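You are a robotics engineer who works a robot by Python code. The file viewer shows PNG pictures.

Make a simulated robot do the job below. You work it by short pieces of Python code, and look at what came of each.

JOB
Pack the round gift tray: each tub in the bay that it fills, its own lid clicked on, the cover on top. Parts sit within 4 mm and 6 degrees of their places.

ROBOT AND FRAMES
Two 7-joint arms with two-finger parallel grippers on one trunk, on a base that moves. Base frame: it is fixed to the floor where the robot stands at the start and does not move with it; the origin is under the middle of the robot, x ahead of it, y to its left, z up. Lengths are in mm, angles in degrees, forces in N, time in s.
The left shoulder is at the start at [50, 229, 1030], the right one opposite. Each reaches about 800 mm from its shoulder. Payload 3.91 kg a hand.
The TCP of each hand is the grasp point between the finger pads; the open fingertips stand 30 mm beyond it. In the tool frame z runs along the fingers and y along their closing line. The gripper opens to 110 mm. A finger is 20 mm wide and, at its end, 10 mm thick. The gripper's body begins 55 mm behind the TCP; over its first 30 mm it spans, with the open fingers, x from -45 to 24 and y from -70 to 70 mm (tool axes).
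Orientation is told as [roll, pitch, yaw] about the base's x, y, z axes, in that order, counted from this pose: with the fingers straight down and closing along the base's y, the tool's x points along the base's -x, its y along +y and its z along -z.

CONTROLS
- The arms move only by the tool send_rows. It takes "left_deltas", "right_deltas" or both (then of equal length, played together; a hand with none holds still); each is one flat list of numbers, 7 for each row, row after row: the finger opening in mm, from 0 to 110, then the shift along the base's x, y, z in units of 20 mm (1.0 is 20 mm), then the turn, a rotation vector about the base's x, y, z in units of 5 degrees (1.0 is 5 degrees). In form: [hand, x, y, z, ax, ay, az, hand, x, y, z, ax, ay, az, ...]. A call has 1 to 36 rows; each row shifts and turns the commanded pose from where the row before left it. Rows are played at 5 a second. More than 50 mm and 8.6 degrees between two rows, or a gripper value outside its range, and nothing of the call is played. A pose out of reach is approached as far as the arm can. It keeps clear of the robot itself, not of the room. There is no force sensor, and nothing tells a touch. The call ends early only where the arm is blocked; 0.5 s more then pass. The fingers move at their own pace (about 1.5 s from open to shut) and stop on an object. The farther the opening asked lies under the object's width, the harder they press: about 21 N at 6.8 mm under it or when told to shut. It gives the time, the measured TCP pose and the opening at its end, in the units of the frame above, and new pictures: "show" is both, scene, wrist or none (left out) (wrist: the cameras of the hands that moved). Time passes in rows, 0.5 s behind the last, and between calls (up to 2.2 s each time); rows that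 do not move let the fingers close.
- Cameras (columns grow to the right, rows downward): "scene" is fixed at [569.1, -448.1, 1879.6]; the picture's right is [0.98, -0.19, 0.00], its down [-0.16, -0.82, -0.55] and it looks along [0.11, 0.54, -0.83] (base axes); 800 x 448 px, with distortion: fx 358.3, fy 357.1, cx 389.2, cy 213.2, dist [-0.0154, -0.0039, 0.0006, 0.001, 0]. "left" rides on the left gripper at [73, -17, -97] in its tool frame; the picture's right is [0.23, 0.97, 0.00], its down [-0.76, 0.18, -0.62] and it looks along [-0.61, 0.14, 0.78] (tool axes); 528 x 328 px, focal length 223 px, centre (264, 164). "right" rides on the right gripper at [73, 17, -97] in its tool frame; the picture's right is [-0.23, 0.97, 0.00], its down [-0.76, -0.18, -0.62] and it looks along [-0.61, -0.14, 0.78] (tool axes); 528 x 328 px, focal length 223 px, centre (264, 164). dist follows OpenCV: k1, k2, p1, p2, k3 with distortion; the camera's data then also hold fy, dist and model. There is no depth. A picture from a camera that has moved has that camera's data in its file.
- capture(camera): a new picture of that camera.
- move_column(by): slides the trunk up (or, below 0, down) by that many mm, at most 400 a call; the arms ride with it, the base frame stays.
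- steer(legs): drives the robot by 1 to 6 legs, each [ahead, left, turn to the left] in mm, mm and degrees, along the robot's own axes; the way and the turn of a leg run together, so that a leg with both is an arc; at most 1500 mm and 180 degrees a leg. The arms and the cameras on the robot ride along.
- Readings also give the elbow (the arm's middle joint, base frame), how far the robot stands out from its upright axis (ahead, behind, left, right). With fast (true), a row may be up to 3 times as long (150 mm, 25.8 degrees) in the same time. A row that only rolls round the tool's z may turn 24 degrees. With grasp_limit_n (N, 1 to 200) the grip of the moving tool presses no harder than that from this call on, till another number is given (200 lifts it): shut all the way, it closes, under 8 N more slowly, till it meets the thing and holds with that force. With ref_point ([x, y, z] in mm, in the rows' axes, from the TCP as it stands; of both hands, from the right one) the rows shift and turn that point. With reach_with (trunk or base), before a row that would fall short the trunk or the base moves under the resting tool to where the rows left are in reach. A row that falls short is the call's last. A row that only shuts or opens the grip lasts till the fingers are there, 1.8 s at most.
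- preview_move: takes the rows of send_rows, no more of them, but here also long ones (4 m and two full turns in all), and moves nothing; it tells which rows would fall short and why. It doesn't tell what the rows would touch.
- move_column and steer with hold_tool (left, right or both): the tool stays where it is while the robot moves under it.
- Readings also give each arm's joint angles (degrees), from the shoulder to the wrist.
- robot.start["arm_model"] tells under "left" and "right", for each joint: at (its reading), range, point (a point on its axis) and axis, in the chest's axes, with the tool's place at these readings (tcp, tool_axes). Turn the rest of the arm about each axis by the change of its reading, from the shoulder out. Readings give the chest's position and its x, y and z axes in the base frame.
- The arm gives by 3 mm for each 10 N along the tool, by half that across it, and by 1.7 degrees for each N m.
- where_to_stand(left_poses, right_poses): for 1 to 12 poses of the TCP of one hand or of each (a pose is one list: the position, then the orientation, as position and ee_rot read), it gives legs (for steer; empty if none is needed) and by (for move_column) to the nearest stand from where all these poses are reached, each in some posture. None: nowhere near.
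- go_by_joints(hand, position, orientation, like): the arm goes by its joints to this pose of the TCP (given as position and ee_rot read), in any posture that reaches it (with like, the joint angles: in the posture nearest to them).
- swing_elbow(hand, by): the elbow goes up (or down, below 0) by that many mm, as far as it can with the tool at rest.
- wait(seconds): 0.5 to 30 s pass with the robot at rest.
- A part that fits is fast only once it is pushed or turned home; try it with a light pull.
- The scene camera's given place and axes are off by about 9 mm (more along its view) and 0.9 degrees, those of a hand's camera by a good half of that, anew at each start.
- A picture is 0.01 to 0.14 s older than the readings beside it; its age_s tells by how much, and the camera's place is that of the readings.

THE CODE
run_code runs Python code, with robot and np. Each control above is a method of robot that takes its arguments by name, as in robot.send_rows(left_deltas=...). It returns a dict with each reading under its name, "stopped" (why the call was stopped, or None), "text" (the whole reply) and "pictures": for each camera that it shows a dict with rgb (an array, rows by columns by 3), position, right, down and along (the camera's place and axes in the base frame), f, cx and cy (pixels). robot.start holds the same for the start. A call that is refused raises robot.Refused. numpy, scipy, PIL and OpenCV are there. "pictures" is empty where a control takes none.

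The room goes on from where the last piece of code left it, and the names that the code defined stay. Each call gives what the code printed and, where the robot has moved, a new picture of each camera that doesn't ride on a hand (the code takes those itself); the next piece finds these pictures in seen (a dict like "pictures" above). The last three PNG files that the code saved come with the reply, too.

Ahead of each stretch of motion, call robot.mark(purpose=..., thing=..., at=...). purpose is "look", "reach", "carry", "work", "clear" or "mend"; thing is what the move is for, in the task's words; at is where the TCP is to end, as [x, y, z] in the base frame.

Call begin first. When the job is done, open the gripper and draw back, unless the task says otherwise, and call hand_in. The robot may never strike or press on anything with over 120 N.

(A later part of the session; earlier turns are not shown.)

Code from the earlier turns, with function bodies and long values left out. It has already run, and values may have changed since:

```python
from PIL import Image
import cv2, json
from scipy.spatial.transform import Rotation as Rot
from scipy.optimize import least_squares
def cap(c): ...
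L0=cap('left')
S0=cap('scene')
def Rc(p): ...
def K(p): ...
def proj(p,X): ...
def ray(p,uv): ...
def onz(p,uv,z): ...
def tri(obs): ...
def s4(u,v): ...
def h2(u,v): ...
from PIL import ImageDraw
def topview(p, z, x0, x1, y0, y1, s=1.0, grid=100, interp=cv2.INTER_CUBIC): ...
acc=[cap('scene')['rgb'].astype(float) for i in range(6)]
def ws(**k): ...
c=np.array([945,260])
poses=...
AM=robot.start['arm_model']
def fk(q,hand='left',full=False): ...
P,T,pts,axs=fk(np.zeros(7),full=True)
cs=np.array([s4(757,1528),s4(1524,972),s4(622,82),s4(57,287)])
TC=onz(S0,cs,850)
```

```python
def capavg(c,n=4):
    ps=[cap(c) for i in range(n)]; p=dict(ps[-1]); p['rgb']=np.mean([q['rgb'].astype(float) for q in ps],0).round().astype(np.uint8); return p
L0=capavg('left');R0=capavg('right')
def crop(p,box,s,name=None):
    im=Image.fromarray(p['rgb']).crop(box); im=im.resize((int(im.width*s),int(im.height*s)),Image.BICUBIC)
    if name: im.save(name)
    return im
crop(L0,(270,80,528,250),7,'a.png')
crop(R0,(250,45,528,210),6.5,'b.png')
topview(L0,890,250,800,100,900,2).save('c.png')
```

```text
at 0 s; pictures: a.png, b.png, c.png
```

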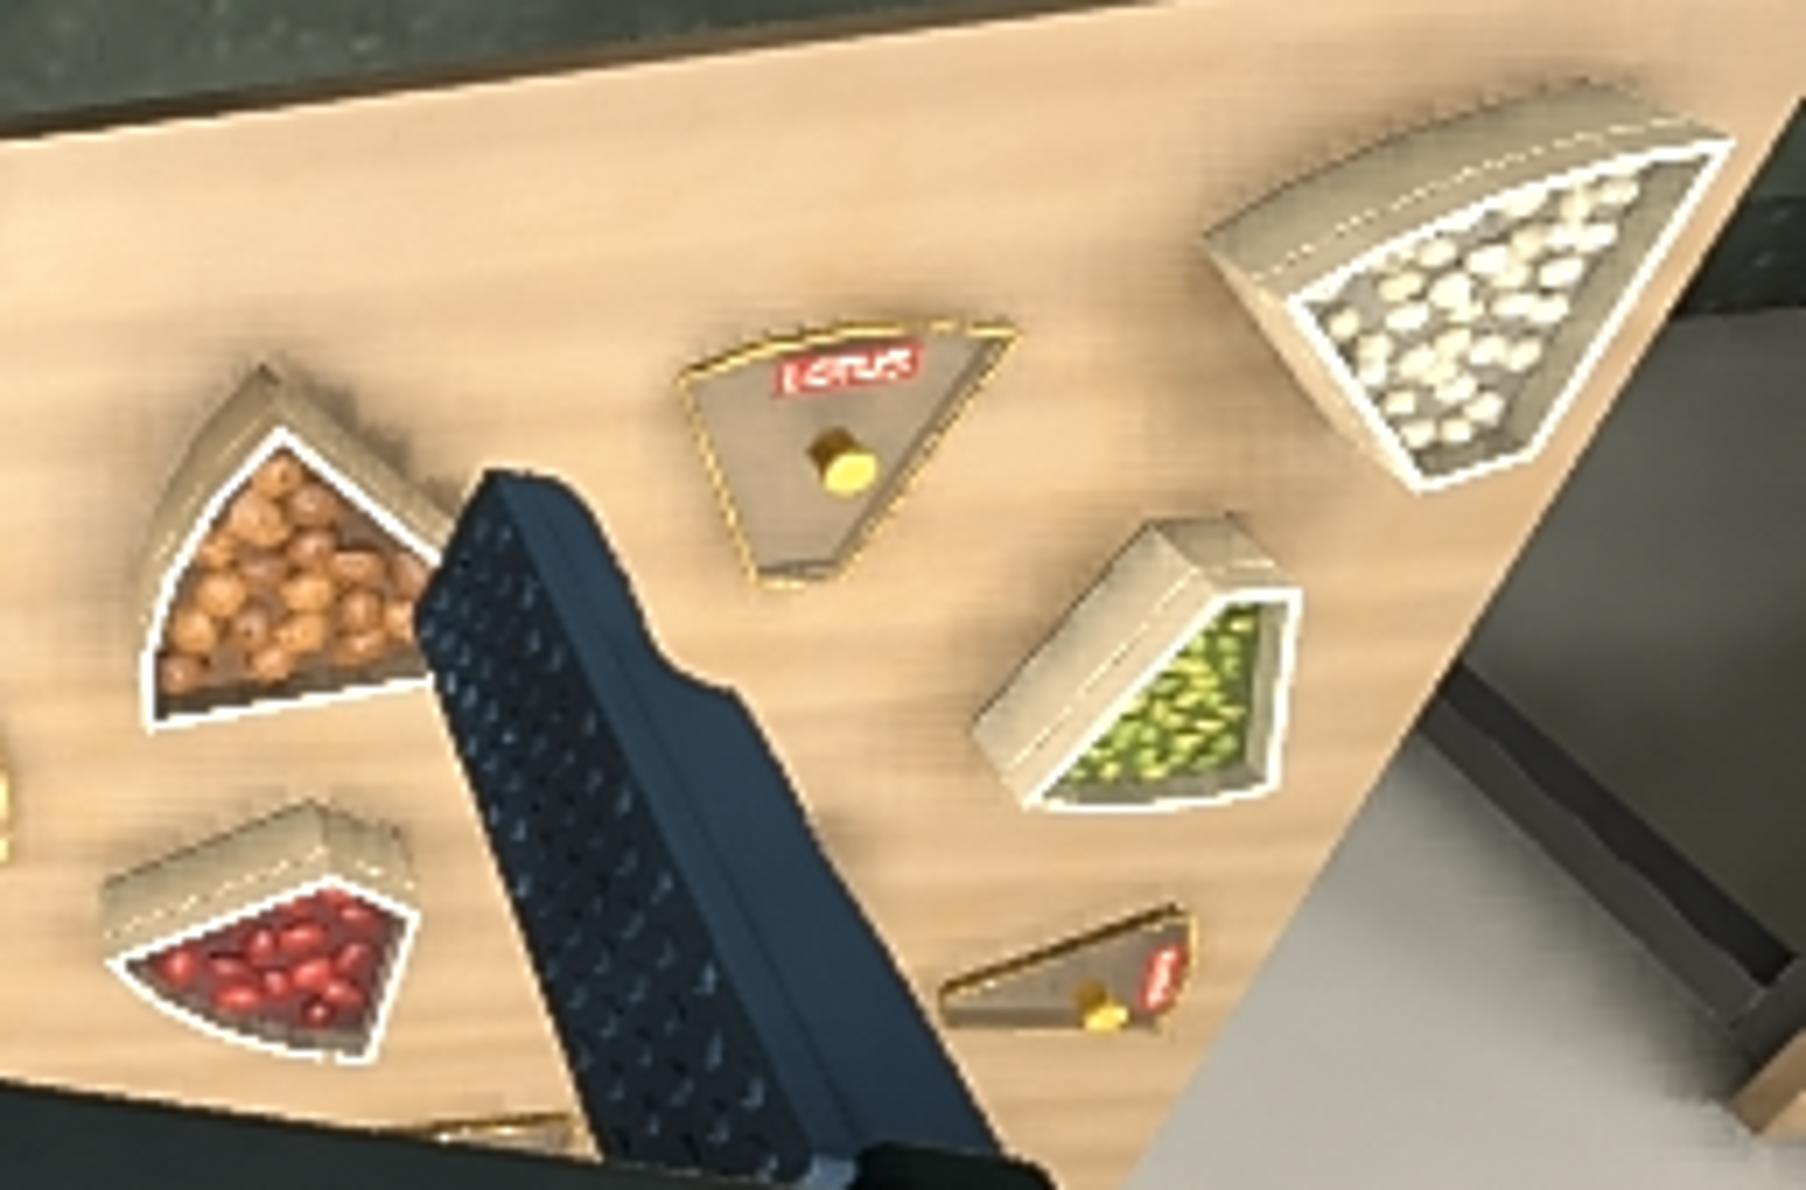

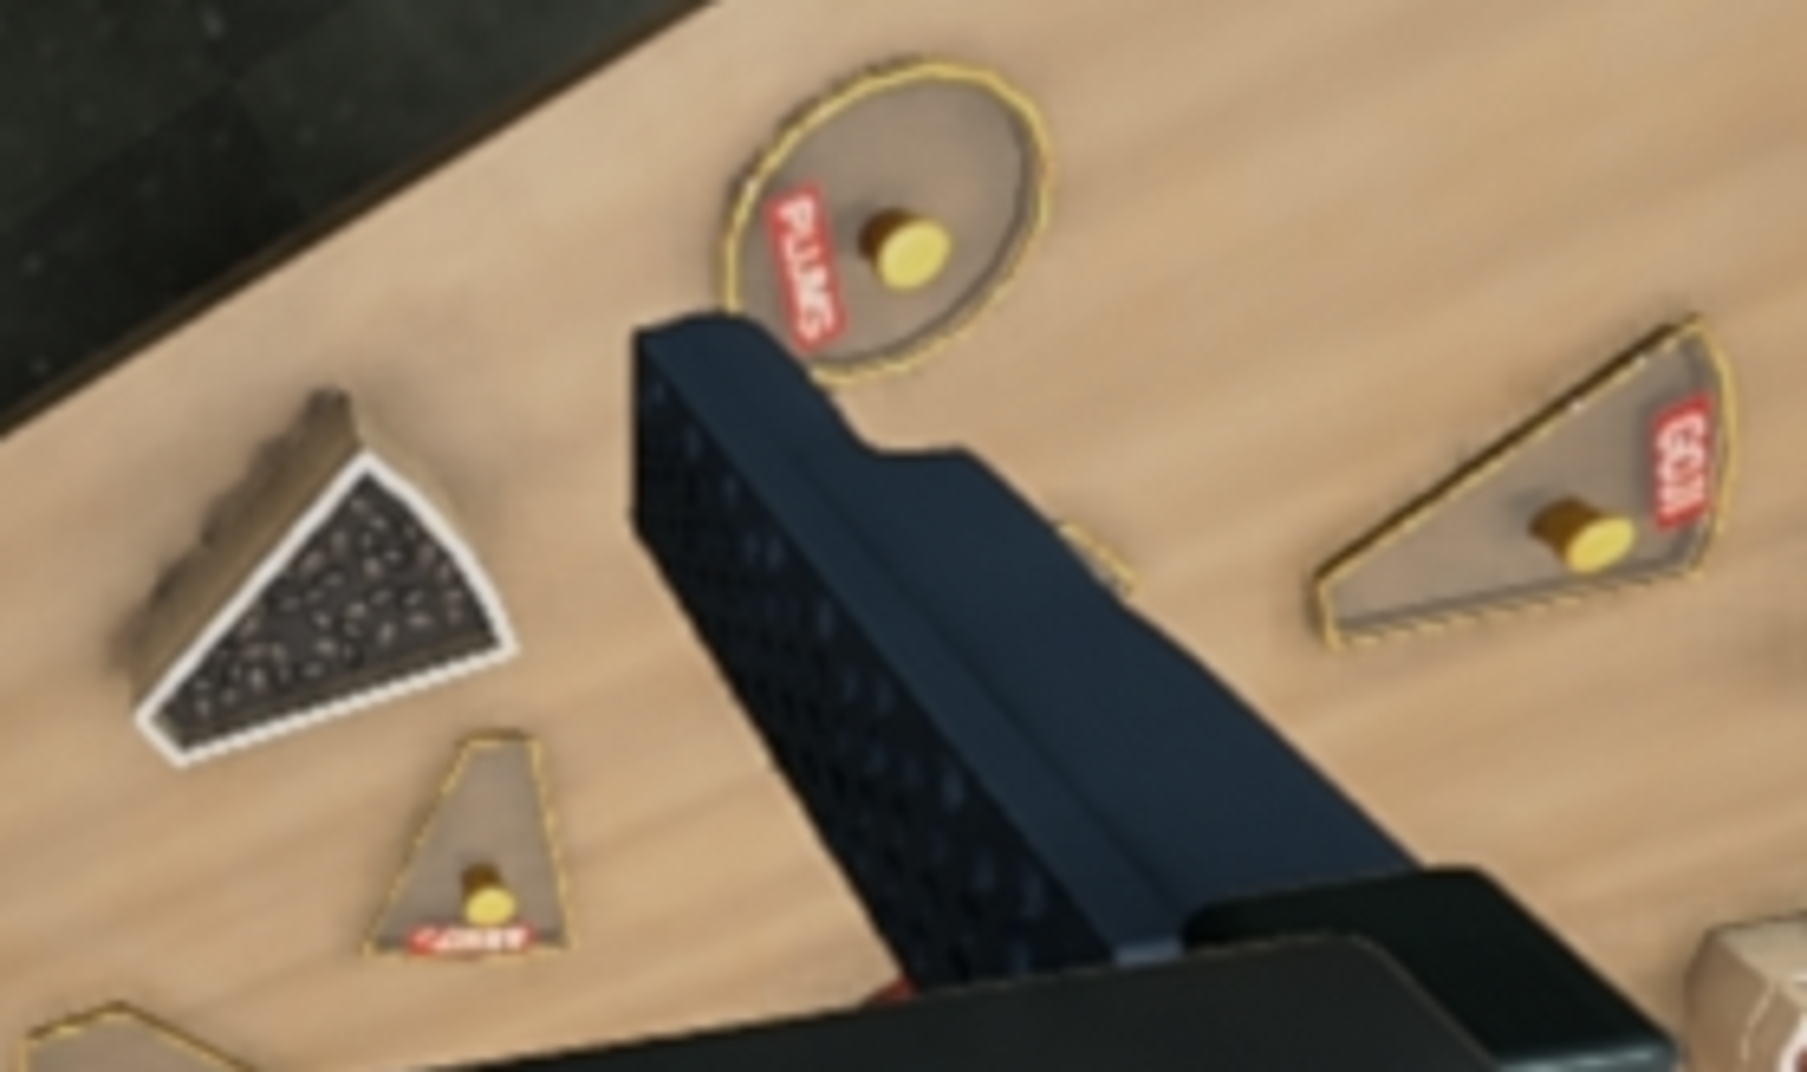

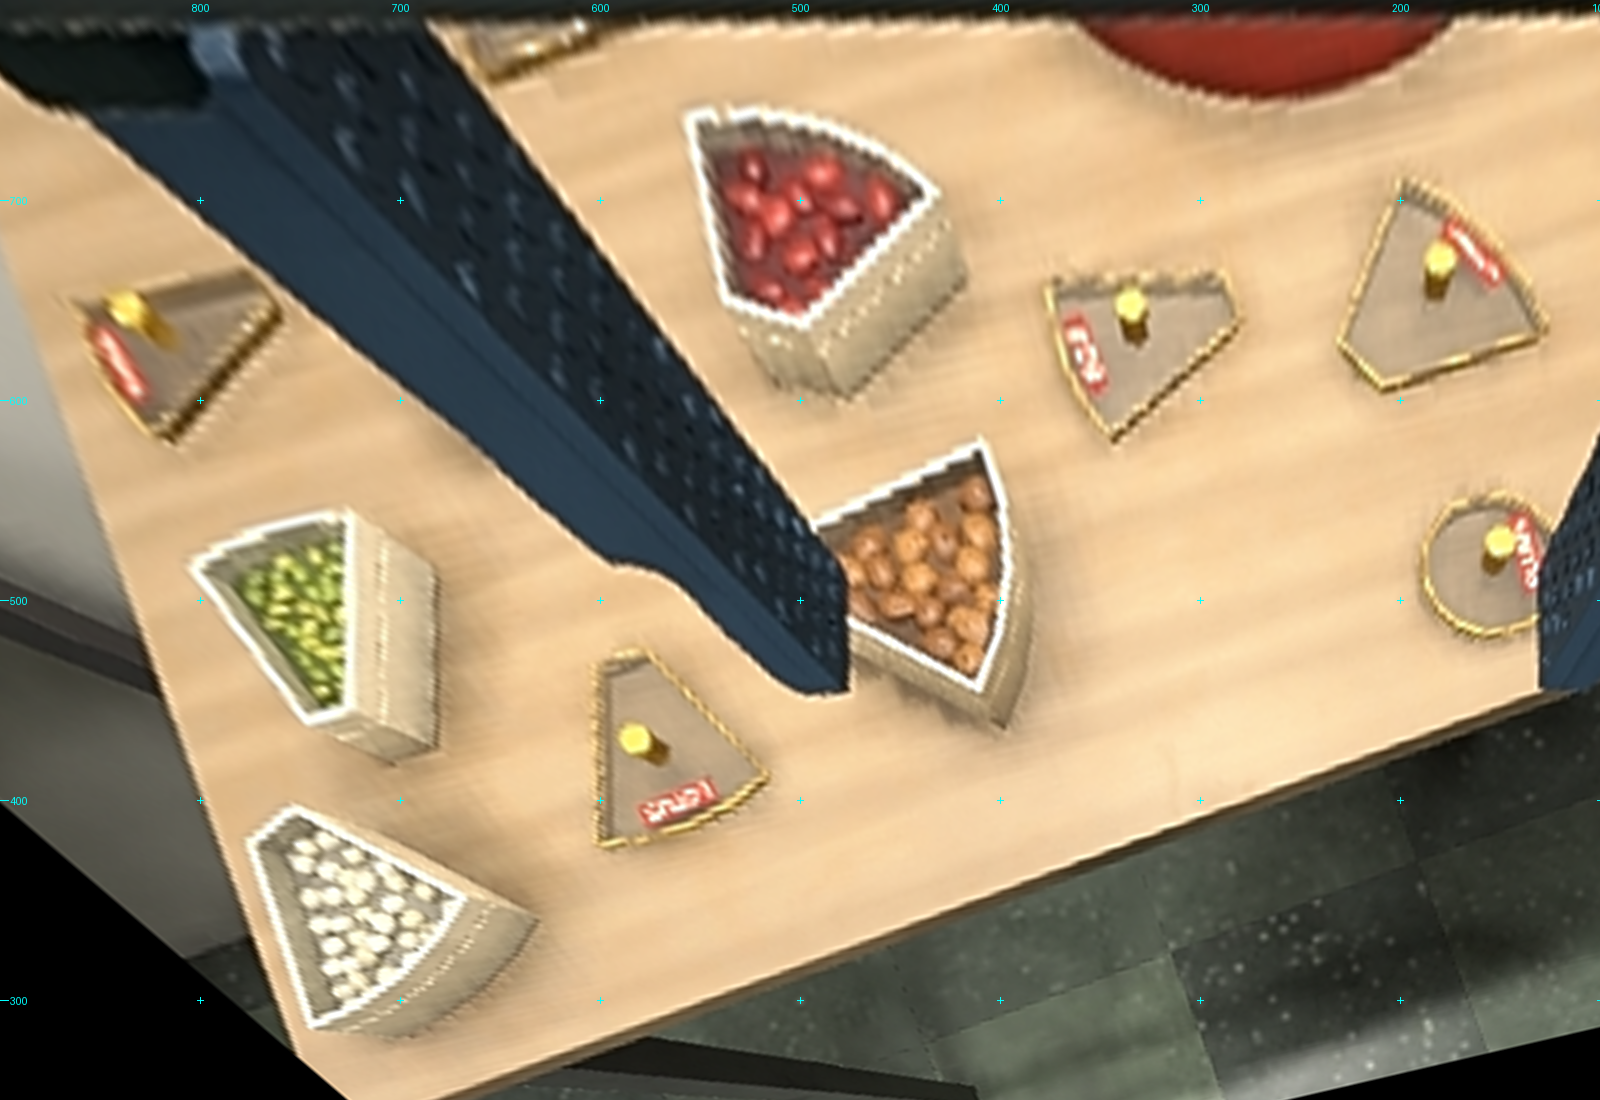

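```python
TH=np.radians(19.8); eu=np.array([np.cos(TH),np.sin(TH)]); ev=np.array([-np.sin(TH),np.cos(TH)])
def uv(xy): return np.array([np.dot(xy[:2],eu),np.dot(xy[:2],ev)])
def xy(u,v): return u*eu+v*ev
print([uv(c).round() for c in TC])
R0t=np.diag([-1.,1,-1])
def Rz(a): a=np.radians(a); return np.array([[np.cos(a),-np.sin(a),0],[np.sin(a),np.cos(a),0],[0,0,1]])
def Ry(a): a=np.radians(a); return np.array([[np.cos(a),0,np.sin(a)],[0,1,0],[-np.sin(a),0,np.cos(a)]])
def Rx(a): a=np.radians(a); return np.array([[1,0,0],[0,np.cos(a),-np.sin(a)],[0,np.sin(a),np.cos(a)]])
LIM=np.array(AM['left']['range'])
def wrap(a): return (np.asarray(a)+180)%360-180
def iks(P,T,swivels=np.arange(-180,180,5)):
    """chest frame; returns list of (q, elbow, swivel)"""
    Sh=np.array([50,229,0.]); W=P-190*T[:,2]; d=W-Sh; D=np.linalg.norm(d)
    a=np.hypot(310,20);b=np.hypot(300,20)
    if D>a+b-0.01: return []
    q4=np.degrees(np.arccos((D*D-a*a-b*b)/(2*a*b))+np.arctan2(20,310)+np.arctan2(20,300))
    if q4>144: return []
    e0=np.array([20,0,-310.]); w0=e0+Ry(-q4)@np.array([-20,0,-300.])
    def frame(w,e):
        z=w/np.linalg.norm(w); x=e-z*np.dot(e,z); x/=np.linalg.norm(x); return np.c_[x,np.cross(z,x),z]
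    F0=frame(w0,e0); out=[]
    Fd=frame(d,np.array([0,0,-1.]))
    for sw in swivels:
        R3=Fd@Rz(sw)@F0.T
        el=Sh+R3@e0
        dd=R3@np.array([0,0,-1.])
        q2=np.degrees(np.arcsin(np.clip(dd[1],-1,1))); q1=np.degrees(np.arctan2(dd[0],-dd[2]))
        for (a1,a2) in [(q1,q2),(wrap(q1+180),180-q2)]:
            M=(Ry(-a1)@Rx(a2)).T@R3; a3=np.degrees(np.arctan2(M[1,0],M[0,0]))
            N=(R3@Ry(-q4)).T@T@R0t.T
            b6=np.degrees(np.arccos(np.clip(N[2,2],-1,1))); b5=np.degrees(np.arctan2(N[1,2],N[0,2])); b7=np.degrees(np.arctan2(N[2,1],-N[2,0]))
            for (a5,a6,a7) in [(b5,-b6,b7),(wrap(b5+180),b6,wrap(b7+180))]:
                q=np.array([a1,a2,a3,q4,a5,a6,a7],float)
                if np.all(q>=LIM[:,0]) and np.all(q<=LIM[:,1]): out.append((q,el,sw))
    return out
def tochest(P,T,stand):
    x,y,h,z=stand; Rb=Rz(h); return Rb.T@(np.array(P,float)-[x,y,z]),Rb.T@T
s=iks(*fk(AM['left']['at']))
print(min(s,key=lambda a:np.abs(a[0]-AM['left']['at']).sum()))
items=dict(A=(700,-255),B=(825,-95),C=(730,35),D=(685,178),E=(535,150),F=(660,340),G=(440,600),H=(865,665),I=(665,865),
 plums=(885,-235),seeds=(600,0),walnuts=(515,445),dates=(695,505),peanuts=(900,515),goji=(655,685),green=(505,750),lotus=(340,735),kumquat=(820,840),tray=(945,260),far=(1040,294),bayL=(911,354),bayR=(979,166),cover=(1090,-85))
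def feas(p,stand,z):
    best=[]
    for yaw in [stand[2]+200,stand[2]+290]:
        s=iks(*tochest([p[0],p[1],z],Rz(yaw)@R0t,stand),swivels=np.arange(-120,121,10))
        s=[a for a in s if a[0][5]>0 and a[0][1]<90 and a[1][2]+stand[3]>1000 and np.all(a[0][:6]>LIM[:6,0]+4) and np.all(a[0][:6]<LIM[:6,1]-4)]
        best.append(len(s))
    return max(best)
print(' '*22,' '.join('%4s'%k[:4] for k in items))
for zc in [1130,1200]:
  for rel in [-80,-60]:
    for v in [-150,-50,50,150,300,450]:
        c=xy(282,v); st=(c[0],c[1],rel+19.8,zc)
        print('%5d %4d %5d      '%(zc,rel,v),' '.join('%4d'%min(feas(p,st,905),feas(p,st,975)) for p in items.values()))
for z in [1050,1150]:
    ws(left_poses=[[1035,293,z,0,0,200]])
```

```text
[array([ 486., -632.]), array([1188., -634.]), array([1181.,  660.]), array([489., 664.])]
(array([  -5.49244591,  133.60011338,   45.63189643,   97.74859232,
        -37.70549098,  110.5805841 , -141.23595859]), array([ 85.37418296, 443.63317644, 221.76849811]), np.int64(110))
                          A    B    C    D    E    F    G    H    I plum seed waln date pean goji gree lotu kumq tray  far bayL bayR cove
 1130  -80  -150          6    2    0    0    0    6    0    0    0    5    0    1    0    0    0    0    0    0    6    9    6    6   15
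 1130  -80   -50          6    4    0    0    0    5    0    0    0   14    0    0    6    8    0    0    0    0    6   10    6    7    0
 1130  -80    50          7    6    3    0    0    0    0    0    0   22    4    0    6    7    0    0    0    0    7   12    6    8    0
 1130  -80   150          0   16    5    1    0    0    2    7    0    0    6    0    6    6    6    0    0    0    8   21    7   15    0
 1130  -80   300          0    0    9    5    6    1    0    8    6    0    6    0    6    9    6    6    0    9   20    0   11    0    0
 1130  -80   450          0    0    0   11    6    4    0    9    6    0    0    0    7   14    6    0    0    7    0    0    0    0    0
 1130  -60  -150          6    5    0    0    0    5    1    0    0    6    0    6    6   11    0    0    0    0    7   13    6    8    0
 1130  -60   -50          6    6    5    0    0    0    3    0    0   15    0    5    6    8    7    0    0    0    8   17    7   13    0
 1130  -60    50         11    7    6    2    0    0    6   10    0    0    6    0    6    9    6    6    0    0   13   22    8   14    0
 1130  -60   150          0    0    6    6    5    1    0    9    7    0    6    0    6   10    6    6    2    0   14    0   13    0    0
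 1130  -60   300          0    0    0    6    6    5    0   10    6    0    9    0    5   13    6    5    0   11    0    0   20    0    0
 1130  -60   450          0    0    0    0    8    6    0   15    6    0    0    6    5    0    8    0    0   10    0    0    0    0    0
 1200  -80  -150          6    3    0    0    0    6    0    0    0    7    0    1    1    0    0    0    0    0    8   17    8    9   19
 1200  -80   -50          7    4    0    0    0    6    1    0    0   16    0    0    7   13    0    0    0    0    9   16    8   10    0
 1200  -80    50          8    9    3    0    0    0    1    4    0    0    5    0    6   10    0    1    1    0   10   19    9   13    0
 1200  -80   150          0   20    6    2    0    0    0   13    0    0    6    0    6   11    7    0    1    0   13   20   10   20    0
 1200  -80   300          0    0   13    6    6    3    0   11    9    0    7    0    7   12    6    6    0    9   20    0   14    0    0
 1200  -80   450          0    0    0   15    7    6    0   12    8    0    0    0    8   21    6    0    0   12    0    0    0    0    0
 1200  -60  -150          7    6    0    0    0    6    1    0    0    8    0    6    7   17    0    0    0    0   10   20    9   11    0
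 1200  -60   -50          8    7    5    0    0    0    3    0    0   15    0    6    6   13    9    3    2    0   11   20   10   15    0
 1200  -60    50          8    9    6    4    0    0    6   17    0    0    6    0    6   12    8    7    0    0   15    0   11   20    0
 1200  -60   150          0    0    7    6    6    2    0   14   11    0    7    0    7   13    8    6    2    0   20    0   15    0    0
 1200  -60   300          0    0    0    7    7    5    0   14    8    0   10    0    6   18    7    6    0   18    0    0   20    0    0
 1200  -60   450          0    0    0    0   10    7    0   22    9    0    0    6    6    0    8    0    0   16    0    0    0    0    0
legs: [[300.0, 0.0, 0.0], [0.0, 0.0, -60.0]]
by: 200.0
legs: [[300.0, 0.0, 0.0], [0.0, 0.0, -60.0]]
by: 200.0
at 0 s; pictures: scene
```

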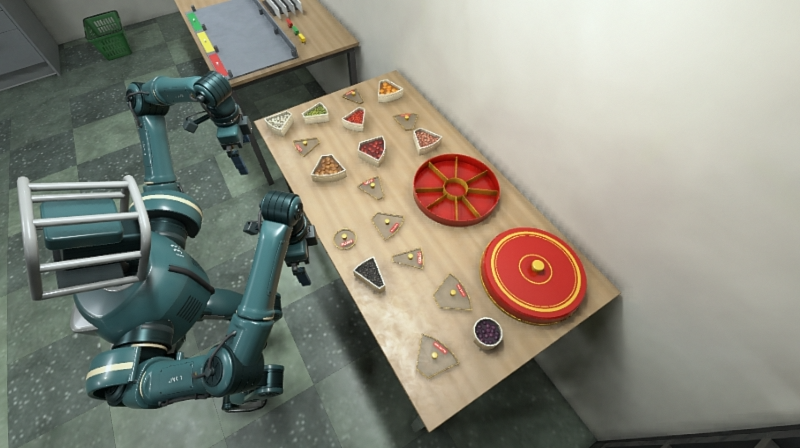

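```python
from scipy.ndimage import map_coordinates, gaussian_filter, gaussian_filter1d
def tv(u,v): return np.array([1450-v/1.2,1100-u/1.2])
raw=dict(kumquat=[(232,750),(236,785),(328,685),(352,812)],peanuts=[(633,662),(642,695),(708,582),(762,705)],goji=[(443,905),(428,928),(556,932),(497,1020)],
dates=[(673,962),(715,975),(648,850),(795,893)],green=[(420,1210),(442,1207),(352,1117),(450,1088)],walnuts=[(720,1100),(718,1140),(824,1048),(820,1192)],lotus=[(415,1263),(388,1285),(508,1322),(420,1390)],seeds=[(1380,982),(1386,998),(1260,1000),(1302,1078)],
A=[(1695,897),(1662,930),(1670,790),(1557,883)],B=[(1437,815),(1480,805),(1362,732),(1507,692)],C=[(1250,930),(1272,928),(1235,810),(1322,820)],D=[(1040,945),(1065,975),(1083,845),(1175,940)],F=[(968,903),(975,930),(848,908),(888,1005)],G=[(555,1152),(588,1145),(550,1270),(665,1225)],H=[(587,685),(585,722),(485,643),(475,767)],I=[(340,897),(347,917),(222,917),(272,997)])
RC=105. # reference point: on the axis, RC from the tray centre
def wedge(ang,g,ri,ro,n=10,m=0.1,corners=False):
    """outline in the part frame (x outward along axis, origin RC from tray centre); returns pts, outward normals, side id"""
    a=np.radians(ang/2); d=np.array([np.cos(a),np.sin(a)]); nn=np.array([-np.sin(a),np.cos(a)])
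    ti=np.sqrt(ri*ri-g*g); to=np.sqrt(ro*ro-g*g)
    ci=d*ti-nn*g; co=d*to-nn*g; fl=np.array([1,-1])
    if corners: return np.array([ci,co,co*fl,ci*fl])-[RC,0]
    t=np.linspace(m,1-m,n)[:,None]
    s1=ci+(co-ci)*t; ao=np.arctan2(co[1],co[0]); b=(ao*(1-2*t))[:,0]
    arc=np.c_[np.cos(b),np.sin(b)]
    k=max(2,n//3); t2=np.linspace(min(.3,3*m),1-min(.3,3*m),k)[:,None]
    inn=ci*fl+(ci-ci*fl)*t2
    P=np.vstack([s1,arc*ro,(s1*fl)[::-1],inn])-[RC,0]
    N=np.vstack([np.tile(nn,(n,1)),arc,np.tile(nn*fl,(n,1)),np.tile([-1,0],(k,1))])
    return P,N,np.r_[[0]*n,[1]*n,[2]*n,[3]*k]
def place(P,x,y,th,z):
    R=Rz(th)[:2,:2]; Q=P@R.T+[x,y]; return np.c_[Q,np.full(len(Q),z)]
obj={}
for k,c in raw.items():
    c=np.array([tv(*a) for a in c]); z=853 if len(k)==1 else 892
    if len(k)==1: c=onz(S0,proj(S0,np.c_[c,np.full(4,z)]),858)[:,:2]; z=858
    mi=c[:2].mean(0);mo=c[2:].mean(0); ax=(mo-mi)/np.linalg.norm(mo-mi); th=np.degrees(np.arctan2(ax[1],ax[0]))
    ang=2*np.degrees(np.arcsin((np.linalg.norm(c[2]-c[3])/2+5)/148))
    cc=wedge(ang,5,50,148,corners=True); o=c.mean(0)-ax*cc[:,0].mean()
    obj[k]=dict(x=o[0],y=o[1],th=th,ang=ang,z=z)
def score(p,kind):
    I=p['rgb'].astype(float)
    if kind=='white': return I.min(2)
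    if kind=='gold': return (I[...,0]+I[...,1])/2-I[...,2]
    if kind=='green': return I[...,1]-0.6*I[...,2]
def ridge(p,Sc,X,N3,w,sig=0.7):
    """X model points, N3 normals; search +-w px"""
    u=proj(p,X); t=proj(p,X+np.cross([0,0,1],N3))-u; n=np.c_[t[:,1],-t[:,0]]; n/=np.linalg.norm(n,axis=1)[:,None]
    s=np.arange(-w-3,w+3.01,0.1); tt=np.c_[-n[:,1],n[:,0]]
    prof=0
    for o in [-1,-.5,0,.5,1]:
        Q=u[:,None]+n[:,None]*s[None,:,None]+o*tt[:,None]
        prof=prof+map_coordinates(Sc,[Q[...,1],Q[...,0]],order=1,mode='nearest')/5
    r=-gaussian_filter1d(prof,sig*10,axis=1,order=2)*(sig*10)**2
    r[:,np.abs(s)>w]=-1e9; j=r.argmax(1)
    return u+n*s[j][:,None],n,r[np.arange(len(j)),j]
def fit1(p,o,kind,ws_=(2.5,1.5,1.2),free='full'):
    Sc=score(p,kind); v=np.array([o['x'],o['y'],o['th'],o['ang'],50,148.]); v0=v.copy()
    def M(v):
        P,N,_=wedge(v[3],5,v[4],v[5],n=16); return place(P,v[0],v[1],v[2],o['z']),place(N,0,0,v[2],0)
    for w in ws_:
        X,N=M(v); q,n,st=ridge(p,Sc,X,N,w); ok=st>2
        f=lambda v:np.r_[((proj(p,M(v)[0])-q)*n).sum(1)[ok],(v[4]-50)*.02,(v[5]-148)*.02]
        r=least_squares(f,v,loss='soft_l1',f_scale=.3); v=r.x
    return v,np.median(np.abs(r.fun))
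for k,o in obj.items():
    v,e=fit1(S0,o,'gold' if len(k)==1 else 'white'); c=wedge(v[3],5,v[4],v[5],corners=True)
    print(k,round(o['ang'],1),v.round(1),round(e,2),'len',round(v[5]-v[4],1),'chord',round(2*c[1,1],1),round(2*c[0,1],1))
```

```text
kumquat 46.9 [817.1 841.9 -78.7  50.2  48.7 143.8] 0.09 len 95.2 chord 112.8 32.0
peanuts 48.7 [903.3 515.5 -66.5  47.9  49.6 144.2] 0.03 len 94.5 chord 107.8 30.9
goji 38.8 [ 655.6  691.1 -124.    40.4   52.8  147.7] 0.09 len 95.0 chord 92.7 26.9
dates 55.4 [696.4 505.9 -16.8  56.6  52.9 145.9] 0.06 len 93.0 chord 129.4 41.1
green 37.5 [495.2 755.4  18.   36.5  54.  149.1] 0.09 len 95.1 chord 83.7 24.1
walnuts 52.1 [515.9 443.9 -91.7  53.8  52.2 145.6] 0.09 len 93.4 chord 122.8 38.1
lotus 40.6 [ 348.6  736.  -140.1   42.5   53.7  148.9] 0.02 len 95.2 chord 98.6 29.5
seeds 32.9 [601.1  -0.7 116.   32.9  51.4 148.2] 0.02 len 96.8 chord 74.3 19.4
A 52.7 [ 729.8 -259.8   40.1   54.2   51.4  146.1] 0.06 len 94.7 chord 124.1 37.7
B 54.1 [ 829.8 -100.    12.3   56.5   52.6  147. ] 0.02 len 94.3 chord 130.2 40.8
C 32.4 [731.2  41.6  -9.7  34.3  50.6 147.3] 0.01 len 96.6 chord 77.3 20.2
D 47.7 [686.9 181.9 -45.8  51.4  50.3 146.5] 0.08 len 96.2 chord 118.1 34.5
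F 38.3 [664.  344.2 110.5  41.1  49.8 146.3] 0.08 len 96.5 chord 93.4 25.4
G 44.6 [ 444.5  595.2 -155.7   31.6   51.3  146.7] 0.07 len 95.4 chord 70.2 18.2
H 45.0 [863.7 645.8  92.7  40.9  50.  161.8] 0.03 len 111.8 chord 103.7 25.4
I 34.7 [597.3 813.6 120.4  34.9  50.  148. ] 0.0 len 98.0 chord 79.2 20.3
at 0 s; pictures: none, as the robot has not moved
```

```python
def margin(q): return np.min(np.minimum(q[:6]-LIM[:6,0],LIM[:6,1]-q[:6])[[0,1,2,3,4,5]]+np.array([0,0,0,0,0,0]))
def best(rel,dz,sign,elmin):
    P=np.array([50+rel[0],229+rel[1],dz]); b=-1;bq=None
    h=np.degrees(np.arctan2(rel[1],rel[0]))
    s=iks(P,Rz(h+(180 if sign>0 else 0))@R0t,np.arange(-140,141,10))
    for q,el,sw in s:
        if q[5]*sign>0 and q[1]<90 and el[2]>elmin:
            m=margin(q)
            if m>b: b=m;bq=q
    return b,bq
for zc,sign in [(1230,1),(1150,1),(1230,-1)]:
    print('chest',zc,'J6 sign',sign,'; columns: heading')
    hs=np.arange(-30,181,15); print('     ',' '.join('%4d'%h for h in hs))
    for r in [200,240,280,320,380,440,500,550,580,600]:
        print('%5d'%r,' '.join('%4d'%min(best(r*np.array([np.cos(np.radians(h)),np.sin(np.radians(h))]),z-zc,sign,1000-zc)[0] for z in [890,980]) for h in hs))
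print(robot.preview_move(left_deltas=[110,5,0,-5,0,0,0])['text'])
```

```text
chest 1230 J6 sign 1 ; columns: heading
       -30  -15    0   15   30   45   60   75   90  105  120  135  150  165  180
  200   -1   -1   -1   -1   -1   -1   -1   -1   -1   -1   -1   -1   -1   -1   -1
  240    4    4    4    4    4    4    4    4    4    4    4    4   -1    4    4
  280   12   12   12   12   12   12   12   12   12   12   12   12   -1    6   11
  320   20   20   20   20   20   20   20   20   20   20   20   20   -1   16   12
  380   34   34   34   34   30   24   32   34   33   34   34   34   12   10    9
  440   37   37   37   37   37   30   37   36   33   44   41    2   12   12    8
  500   28   36   36   36   36   36   38   36   31   44   15   13    9   10    6
  550   18   32   35   35   35   37   38   34   29   30    8    8    6    5    3
  580    9   23   28   28   28   28   28   28   28   28    9    4    1   -1   -1
  600   -1   -1   -1   -1   -1   -1   -1   -1   -1   -1   -1   -1   -1   -1   -1
chest 1150 J6 sign 1 ; columns: heading
       -30  -15    0   15   30   45   60   75   90  105  120  135  150  165  180
  200   -1   -1   -1   -1   -1   -1   -1   -1   -1   -1   -1   -1   -1   -1   -1
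  240    2    2    2    2    2    2    2    2    2    2    2    2    2    2    2
  280   11   11   11   11   11   11   11   11   11   11   11   11   11    6    4
  320   19   19   19   19   14   18   19   19   19   19   19   19   -1    2    3
  380   33   33   31   29   23   23   33   33   33   33   33   31    5    6   -1
  440   37   35   30   30   23   27   38   41   45   38   32    3    3    1    1
  500   29   35   32   29   29   32   38   40   41   35   29    6    1   -1   -1
  550   21   33   33   29   28   36   37   39   37   33    0    0   -1   -1   -1
  580   13   28   30   30   31   34   34   36   36   26    5   -1   -1   -1   -1
  600    5   20   23   23   23   23   23   23   23   10   -1   -1   -1   -1   -1
chest 1230 J6 sign -1 ; columns: heading
       -30  -15    0   15   30   45   60   75   90  105  120  135  150  165  180
  200   -1   -1   -1   -1   -1   -1   -1   -1   -1   -1   -1   -1   -1   -1   -1
  240    4    4    4    4    4    4    4    4    4    4    4    4   -1    4    4
  280   12   12   12   12   12   12   12   12   12   12   12   12   -1    6   11
  320   20   20   20   20   20   20   20   20   20   20   20   20   -1   16   12
  380   34   34   34   34   30   24   32   34   33   34   34   34   12   10    9
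  440   37   37   37   37   37   30   37   36   33   44   41    2   12   12    8
  500   28   36   36   36   36   36   38   36   31   44   15   13    9   10    6
  550   18   32   35   35   35   37   38   34   29   30    8    8    6    5    3
  580    9   23   28   28   28   28   28   28   28   28   10    6    1   -1   -1
  600   -1   -1   -1   -1   -1   -1   -1   -1   -1   -1   -1   -1   -1   -1   -1
every row is in reach
at 0 s; pictures: scene
```

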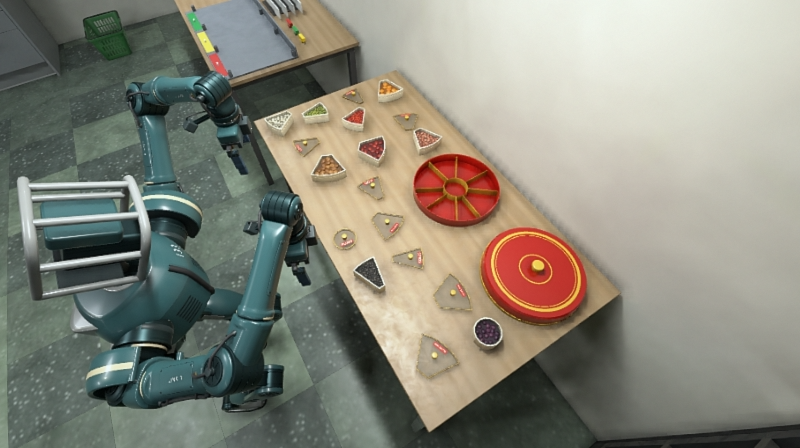

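```python
tc=uv(np.array([945,260]))
def bayp(d): return tc+103*np.array([np.cos(np.radians(d-19.8)),np.sin(np.radians(d-19.8))])
pu={k:uv(np.array([o['x'],o['y']])) for k,o in obj.items()}
pu.update(E=uv(np.array([535,147])),plums=uv(np.array([885,-235])),cover=uv(np.array([1090,-85])),I=uv(np.array([660,858])))
jobs=[('E','plums',tc),('C','seeds',bayp(-87.6)),('A','walnuts',bayp(-44)),('B','dates',bayp(143)),('D','kumquat',bayp(46)),('F','goji',bayp(-168.7)),('G','lotus',bayp(92.5)),('H','peanuts',bayp(-127)),('I','green',bayp(2))]
ST=[(u,v,h) for u in [285,220,150] for v in range(-250,651,50) for h in [-80,-65,-50,-30,-10]]+[(0,0,-19.8)]
ST=np.array(ST,float)
def rel(st,p):
    st=np.atleast_2d(st); h=np.radians(st[:,2]); d=p-st[:,:2]
    x=d[:,0]*np.cos(h)+d[:,1]*np.sin(h)-50; y=-d[:,0]*np.sin(h)+d[:,1]*np.cos(h)-229
    return np.hypot(x,y),np.degrees(np.arctan2(y,x))
def okm(p):
    r,a=rel(ST,p); return np.where((r>275)&(r<580)&(a>-12)&(a<108),0,1e6)
D=np.linalg.norm(ST[:,None,:2]-ST[None,:,:2],axis=2)+4*np.abs(ST[:,None,2]-ST[None,:,2]); D=np.where(D>0,D+500,0).astype(np.float32)
jm=[[okm(pu[a]),okm(pu[b]),okm(c)] for a,b,c in jobs]
print([[int((m==0).sum()) for m in j] for j in jm])
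def step(c,m):
    i=np.where(c<1e5)[0]; j=np.where(m==0)[0]; M=c[i,None]+D[np.ix_(i,j)]
    out=np.full(len(c),1e7); arg=np.zeros(len(c),int); out[j]=M.min(0); arg[j]=i[M.argmin(0)]; return out,arg
def solve(first=None):
    C={0:np.full(len(ST),1e7)}; C[0][-1]=0; B={}
    for s in range(512):
        if s not in C: continue
        for k in range(9):
            if s>>k&1 or (s==0 and first is not None and k!=first): continue
            c=C[s]; ar=[]
            for m in jm[k]: c,a=step(c,m); ar.append(a)
            t=s|1<<k
            if t not in C: C[t]=np.full(len(ST),1e7); B[t]=[None]*len(ST)
            for i in np.where(c<C[t])[0]:
                C[t][i]=c[i]; i2=ar[2][i]; i1=ar[1][i2]; B[t][i]=(s,k,ar[0][i1],i1,i2,i)
    c,a=step(C[511],okm(pu['cover'])+okm(tc)); i=c.argmin(); print('cost',c[i]); seq=[('cover',ST[i])]; i=a[i]; t=511
    while t:
        s,k,i0,i1,i2,i3=B[t][i]; seq.append((jobs[k][:2],ST[i1],ST[i2],ST[i3])); t=s;i=i0
    for x in seq[::-1]: print(*x)
solve()
```

```text
[[40, 34, 57], [84, 38, 59], [35, 108, 28], [61, 189, 110], [113, 20, 16], [162, 164, 120], [93, 59, 49], [29, 38, 96], [104, 138, 12]]
cost 5874.467041015625
('E', 'plums') [  0.    0.  -19.8] [ 220. -100.  -65.] [ 220. -100.  -65.]
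('A', 'walnuts') [ 220. -100.  -65.] [ 220. -100.  -50.] [285. -50. -50.]
('F', 'goji') [285. -50. -30.] [285. -50. -30.] [285. -50. -30.]
('G', 'lotus') [285. -50. -30.] [285. -50. -30.] [285. -50. -30.]
('D', 'kumquat') [285. -50. -30.] [285. 300. -65.] [285. 100. -80.]
('C', 'seeds') [285. 100. -80.] [285. 100. -80.] [285. 100. -80.]
('B', 'dates') [285. 100. -80.] [285. 100. -80.] [285. 100. -80.]
('H', 'peanuts') [285. 100. -80.] [285. 100. -80.] [285. 100. -80.]
('I', 'green') [285. 100. -50.] [285. 100. -50.] [ 285. -200.  -65.]
cover [ 285. -200.  -65.]
at 0 s; pictures: none, as the robot has not moved
```

```python
views=[]   # all left-camera views with their readings
def rotof(e): return Rz(e[2])@Ry(e[1])@Rx(e[0])@R0t
class G: pass
g=G(); g.r=robot.start; g.P=np.array([307.7,280.8,1182.1]); g.R=R0t.copy(); g.w=110.; g.yaw=0.
def rep(r):
    g.r=r; P=np.array(r['left_position']); dR=Rot.from_matrix(rotof(r['left_ee_rot'])@g.R.T).as_rotvec(degrees=True)
    print('t %.1f'%r['clock'],'pos',P,'rot',r['left_ee_rot'],'w',r['left_width'],'err',(P-g.P).round(1),dR.round(2),'stop',r['stopped'])
    print('   q',r['left_joint angles'],'elbow',r['left_elbow'],'base',r['robot x, y, heading'],'chest z',r['chest position'][2])
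def look(tag,n=3):
    p=capavg('left',n); p['tag']=tag; p['P']=np.array(g.r['left_position']); p['R']=rotof(g.r['left_ee_rot']); p['cP']=g.P.copy(); p['cR']=g.R.copy(); p['w']=g.r['left_width']; p['id']=len(views)
    views.append(p); return p
def path(pts,yaw=None,w=None,v=45.,om=8.3,rad=25.,ys=(0,1),ws=(0,1),n=None,acc=3):
    """smooth path through pts from the commanded pose; yaw (unwrapped) is turned over the fraction ys of the time"""
    W=np.vstack([g.P]+[np.array(p,float) for p in pts]); Q=[W[0]]
    for i in range(1,len(W)-1):
        a=W[i]-W[i-1];b=W[i+1]-W[i]; la=np.linalg.norm(a);lb=np.linalg.norm(b)
        ra=min(rad,la*(.9 if i==1 else .5)); rb=min(rad,lb*(.9 if i==len(W)-2 else .5)); A=W[i]-a/la*ra;B=W[i]+b/lb*rb
        for t in np.linspace(0,1,12): Q.append((1-t)**2*A+2*t*(1-t)*W[i]+t*t*B)
    Q.append(W[-1]); Q=np.array(Q); s=np.r_[0,np.cumsum(np.linalg.norm(np.diff(Q,axis=0),axis=1)+1e-9)]
    yaw=g.yaw if yaw is None else yaw; w=g.w if w is None else w
    def prof(n):
        k=np.arange(n)+1; u=np.minimum(1,np.minimum(k,n+1-k)/(acc+.01)); return np.r_[0,np.cumsum(u)/u.sum()]
    N=n or 1
    while True:
        f=prof(N); i0=int(round(ys[0]*N)); i1=max(i0+1,int(round(ys[1]*N))); i0=min(i0,N-1); i1=min(i1,N); m=i1-i0
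        k=np.arange(m)+1; u=np.minimum(1,np.minimum(k,m+1-k)/1.6); fy=np.r_[np.zeros(i0+1),np.cumsum(u)/u.sum(),np.ones(N-i1)]
        if np.diff(f).max()*s[-1]<=v and np.diff(fy).max()*abs(yaw-g.yaw)<=om: break
        N+=1
    PP=np.c_[[np.interp(f*s[-1],s,Q[:,j]) for j in range(3)]].T; YY=g.yaw+(yaw-g.yaw)*fy
    WW=g.w+(w-g.w)*np.clip((np.arange(1,N+1)/N-ws[0])/(ws[1]-ws[0]),0,1) if ws is not None else np.full(N,w)
    if ws is not None: WW=np.where(np.arange(1,N+1)/N>ws[0],w,g.w)
    rows=np.c_[WW,np.diff(PP,axis=0)/20,np.zeros((N,2)),np.diff(YY)/5]
    return rows
def prev(rows):
    if len(rows)>36:
        k=int(np.ceil(len(rows)/36)); rows=np.array([np.r_[rows[i,0],rows[i:i+k,1:].sum(0)] for i in range(0,len(rows),k)])
    return robot.preview_move(left_deltas=[float(a) for a in rows.ravel()])['text']
def play(rows,check=True,**kw):
    if check:
        t=prev(rows)
        if 'every row is in reach' not in t: print('NOT PLAYED:',t); return False
    for i in range(0,len(rows),36):
        rr=rows[i:i+36]; r=robot.send_rows(left_deltas=[float(a) for a in rr.ravel()],**kw)
        g.P=g.P+rr[:,1:4].sum(0)*20; g.yaw+=rr[:,6].sum()*5; g.w=rr[-1,0]
        for a in rr: g.R=Rot.from_rotvec(a[4:]*5,degrees=True).as_matrix()@g.R
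        rep(r)
        if r['stopped']: print(r['text']); return False
    return True
def show(p,name,s=3): Image.fromarray(p['rgb']).resize((p['rgb'].shape[1]*s,p['rgb'].shape[0]*s),Image.BICUBIC).save(name)
look('start')
robot.mark(purpose='reach',thing='lid of the round plums tub',at=[535,147,892])
play(path([[480,180,1060]],yaw=45,w=40))
show(look('E1'),'a.png')
```

```text
t 2.0 pos [ 481.4  182.  1058.1] rot [-0.2, -0.1, 45.3] w 40.7 err [ 1.4  2.  -1.9] [-0.07 -0.21  0.3 ] stop None
   q [-51.7, 146.8, 72.6, 82.4, -59.5, 98.9, -88.1] elbow [264.0, 384.5, 1191.3] base [1.3, -2.0, -0.0] chest z 1029.7
at 2 s; pictures: scene, a.png
```

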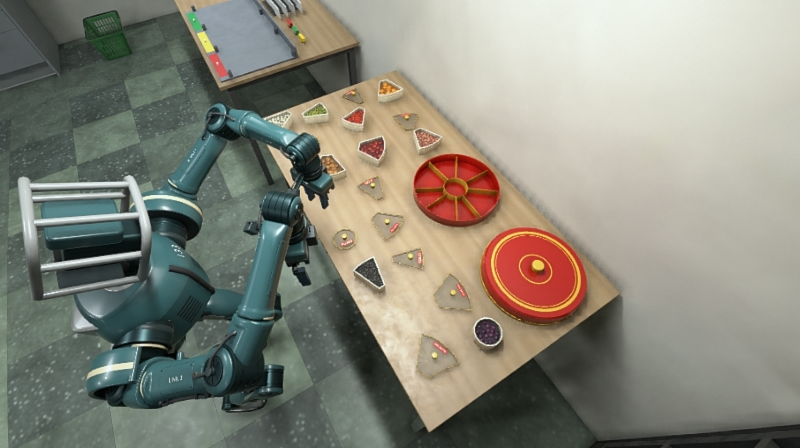

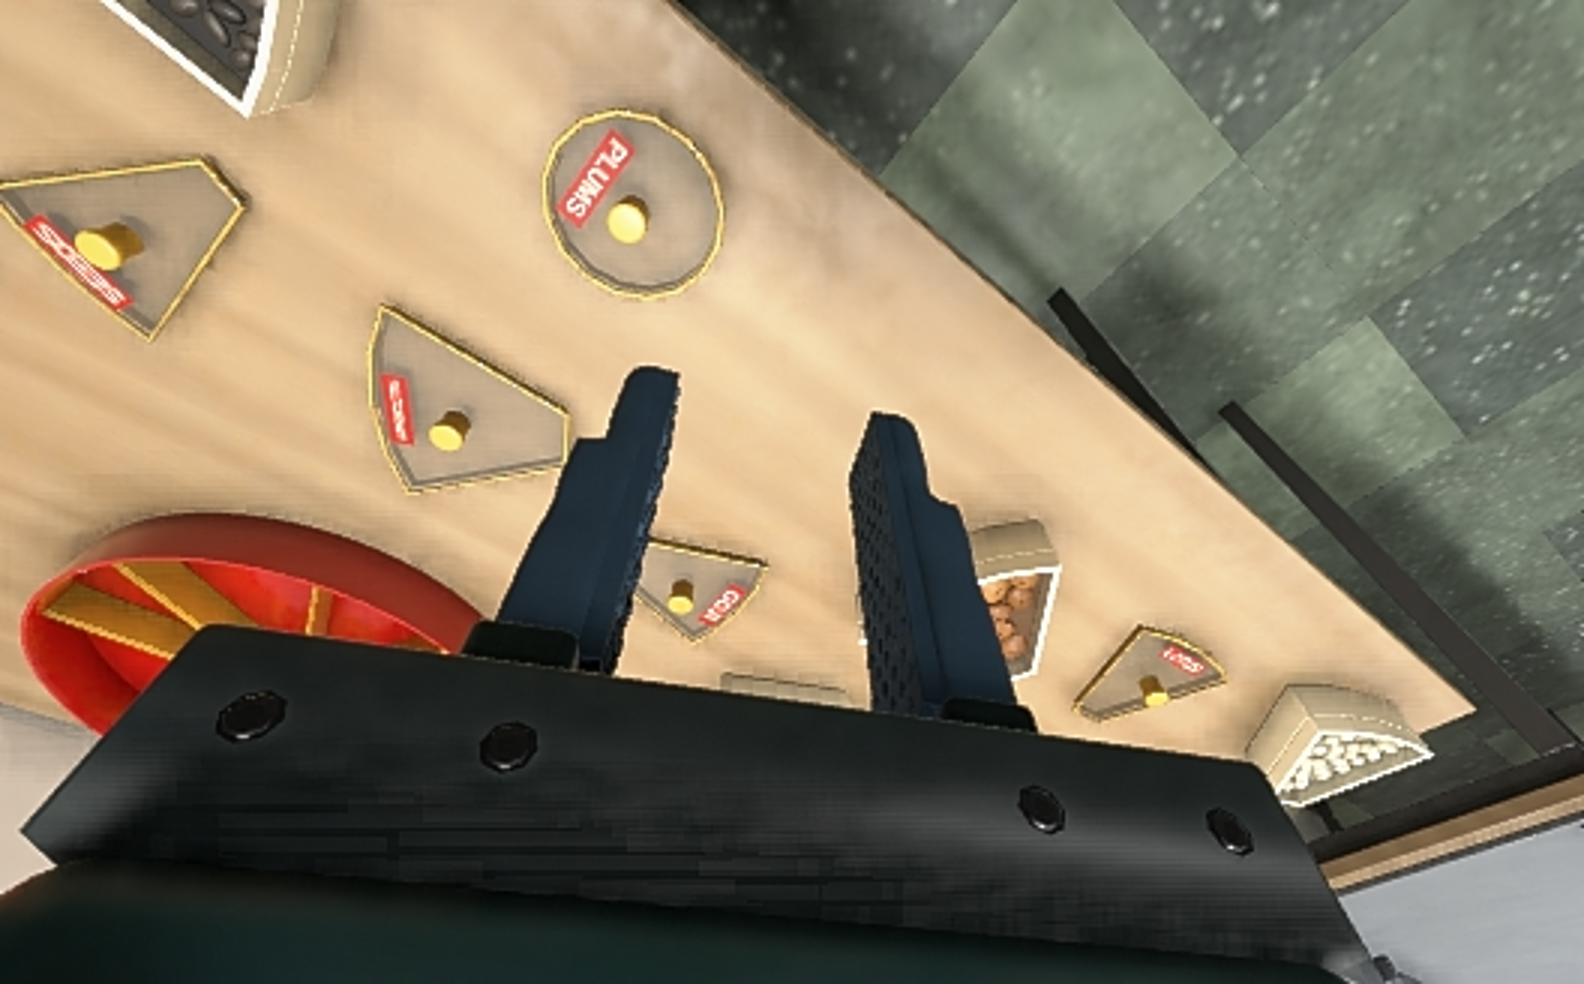

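```python
r=robot.capture(camera='left'); print(r.keys()); print(r['text'])
p=views[-1]
print(p['R'].T@(p['position']-p['P']), (Rc(p)@p['R']).round(4))
p=views[0]
print(p['R'].T@(p['position']-p['P']), (Rc(p)@p['R']).round(4))
def h3(u,v): return np.array([u/3-.5,v/3-.5])
print(tri([(views[0],h2(361,293)),(views[1],h3(626,222))]))
print(tri([(views[0],h2(385,388)),(views[1],h3(446,436))]))
print(tri([(views[0],h2(510,395)),(views[1],h3(680,603))]))
print(tri([(views[0],h2(782,294)),(views[1],h3(1156,698))]))
print(prev(path([[530,150,960]],yaw=90)))
print(prev(path([[530,150,960],[535,147,892]],yaw=90)))
print(prev(path([[530,150,960],[535,147,892]],yaw=45)))
```

```text
dict_keys(['stopped', 'text', 'taken', 'pictures'])
taken
[ 74.31403137 -18.47573778 -97.16595008] [[ 2.268e-01  9.739e-01 -6.000e-04]
 [-7.628e-01  1.772e-01 -6.219e-01]
 [-6.055e-01  1.415e-01  7.831e-01]]
[ 74.46883462 -17.8        -96.67017467] [[ 0.2267  0.9739  0.0027]
 [-0.7607  0.1788 -0.624 ]
 [-0.6083  0.1395  0.7814]]
(array([540.28709693, 148.33359949, 878.34831301]), [array([0.8, 1.1]), array([ 0.4, -2.4])])
(array([674.95402002, 179.05071539, 887.32396527]), [array([0.2, 1. ]), array([ 0.8, -1.6])])
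(array([656.87366887, 335.9026813 , 881.37493263]), [array([0.1, 0.7]), array([ 0.5, -1. ])])
(array([437.17415046, 592.33104701, 876.41809704]), [array([0.1, 0.4]), array([ 0.2, -0.5])])
left hand would fall short: row 3, 4, 5, 6 (row 3: joint 1, 2 at its end (1 is at the shoulder); short by 8.0 mm and 2.0 degrees; another posture of the arm reaches the last pose; with reach_with the robot looks for a place from which the rows are in reach)
left hand would fall short: row 3, 4 (row 3: joint 1, 2 at its end (1 is at the shoulder); short by 35.0 mm and 6.0 degrees; another posture of the arm reaches the last pose; with reach_with the robot looks for a place from which the rows are in reach)
left hand would fall short: row 3, 4 (row 3: joint 1, 2 at its end (1 is at the shoulder); short by 35.0 mm and 0.0 degrees; another posture of the arm reaches the last pose; with reach_with the robot looks for a place from which the rows are in reach)
at 2 s; pictures: scene
```

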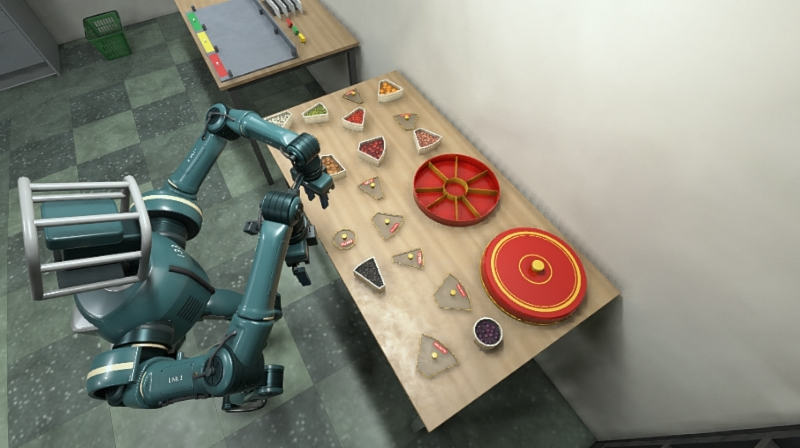

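```python
def stand(): 
    c=g.r['chest position']; return (c[0],c[1],g.r['robot x, y, heading'][2],c[2])
for P_,yw in [([520,145,980],90),([538,148,892],90)]:
    print(P_)
    for q,el,sw in iks(*tochest(P_,Rz(yw)@R0t,stand()),np.arange(-180,180,15)):
        if q[1]<90: print(sw,q.round(),(el+[0,0,1030]).round())
```

```text
[520, 145, 980]
75 [  94.   27.  -70.   79.   89. -112.  142.] [ 334.  352. 1058.]
75 [ 94.  27. -70.  79. -91. 112. -38.] [ 334.  352. 1058.]
90 [ 105.   29.  -87.   79.  101. -102.  141.] [ 322.  361. 1102.]
90 [105.  29. -87.  79. -79. 102. -39.] [ 322.  361. 1102.]
105 [ 115.   28. -104.   79.  112.  -93.  139.] [ 308.  357. 1146.]
105 [ 115.   28. -104.   79.  -68.   93.  -41.] [ 308.  357. 1146.]
120 [ 125.   24. -120.   79.  123.  -85.  134.] [ 293.  342. 1187.]
120 [ 125.   24. -120.   79.  -57.   85.  -46.] [ 293.  342. 1187.]
135 [ 133.   19. -134.   79.  136.  -77.  128.] [ 278.  316. 1222.]
135 [ 133.   19. -134.   79.  -44.   77.  -52.] [ 278.  316. 1222.]
[538, 148, 892]
60 [  76.   24.  -56.   79.   70. -114.  137.] [334. 338. 968.]
60 [  76.   24.  -56.   79. -110.  114.  -43.] [334. 338. 968.]
75 [  85.   28.  -72.   79.   82. -104.  139.] [ 333.  356. 1011.]
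75 [ 85.  28. -72.  79. -98. 104. -41.] [ 333.  356. 1011.]
90 [ 95.  29. -89.  79.  94. -95. 140.] [ 329.  363. 1057.]
90 [ 95.  29. -89.  79. -86.  95. -40.] [ 329.  363. 1057.]
105 [ 106.   28. -106.   79.  105.  -85.  138.] [ 323.  357. 1103.]
105 [ 106.   28. -106.   79.  -75.   85.  -42.] [ 323.  357. 1103.]
120 [ 115.   24. -122.   79.  117.  -76.  134.] [ 316.  341. 1145.]
120 [ 115.   24. -122.   79.  -63.   76.  -46.] [ 316.  341. 1145.]
135 [ 123.   18. -136.   79.  131.  -68.  129.] [ 308.  313. 1182.]
135 [ 123.   18. -136.   79.  -49.   68.  -51.] [ 308.  313. 1182.]
at 2 s; pictures: none, as the robot has not moved
```

```python
robot.mark(purpose='reach',thing='lid of the round plums tub',at=[525,145,990])
try:
    r=robot.go_by_joints(hand='left',position=[525,145,990],orientation=[0,0,90],like=[105,29,-87,79,-79,102,-39])
    g.P=np.array([525,145,990.]);g.R=Rz(90)@R0t;g.yaw=90.; rep(r); print(r['text'])
    show(look('E2'),'a.png')
except robot.Refused as e: print('refused',e)
```

```text
t 7.8 pos [524.3 143.7 990.2] rot [0.1, 0.2, 89.8] w 40.7 err [-0.7 -1.3  0.2] [-0.2  0.1 -0.2] stop None
   q [108.4, 27.8, -91.5, 76.2, -75.6, 100.6, -40.6] elbow [318.7, 354.8, 1119.5] base [1.3, -2.0, -0.0] chest z 1029.8
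clock: 7.8
left_position: [524.3, 143.7, 990.2]
left_ee_rot: [0.1, 0.2, 89.8]
left_width: 40.7
left_joint angles: [108.4, 27.8, -91.5, 76.2, -75.6, 100.6, -40.6]
left_elbow: [318.7, 354.8, 1119.5]
right_position: [439.9, -38.8, 1130.8]
right_ee_rot: [-0.1, 0.0, -0.1]
right_width: 109.9
right_joint angles: [119.6, 12.3, -78.5, 70.1, -66.6, 115.1, -114.0]
right_elbow: [315.9, -273.4, 1188.0]
trunk travel left (down, up): [-250.0, 253.0]
robot x, y, heading: [1.3, -2.0, -0.0]
stands out: [581.0, 295.0, 419.0, 344.0]
chest position: [-0.2, 0.2, 1029.8]
chest axes: [[1.0, 0.0, 0.0], [0.0, 1.0, -0.0002], [0.0, 0.0002, 1.0]]
at 8 s; pictures: scene, a.png
```

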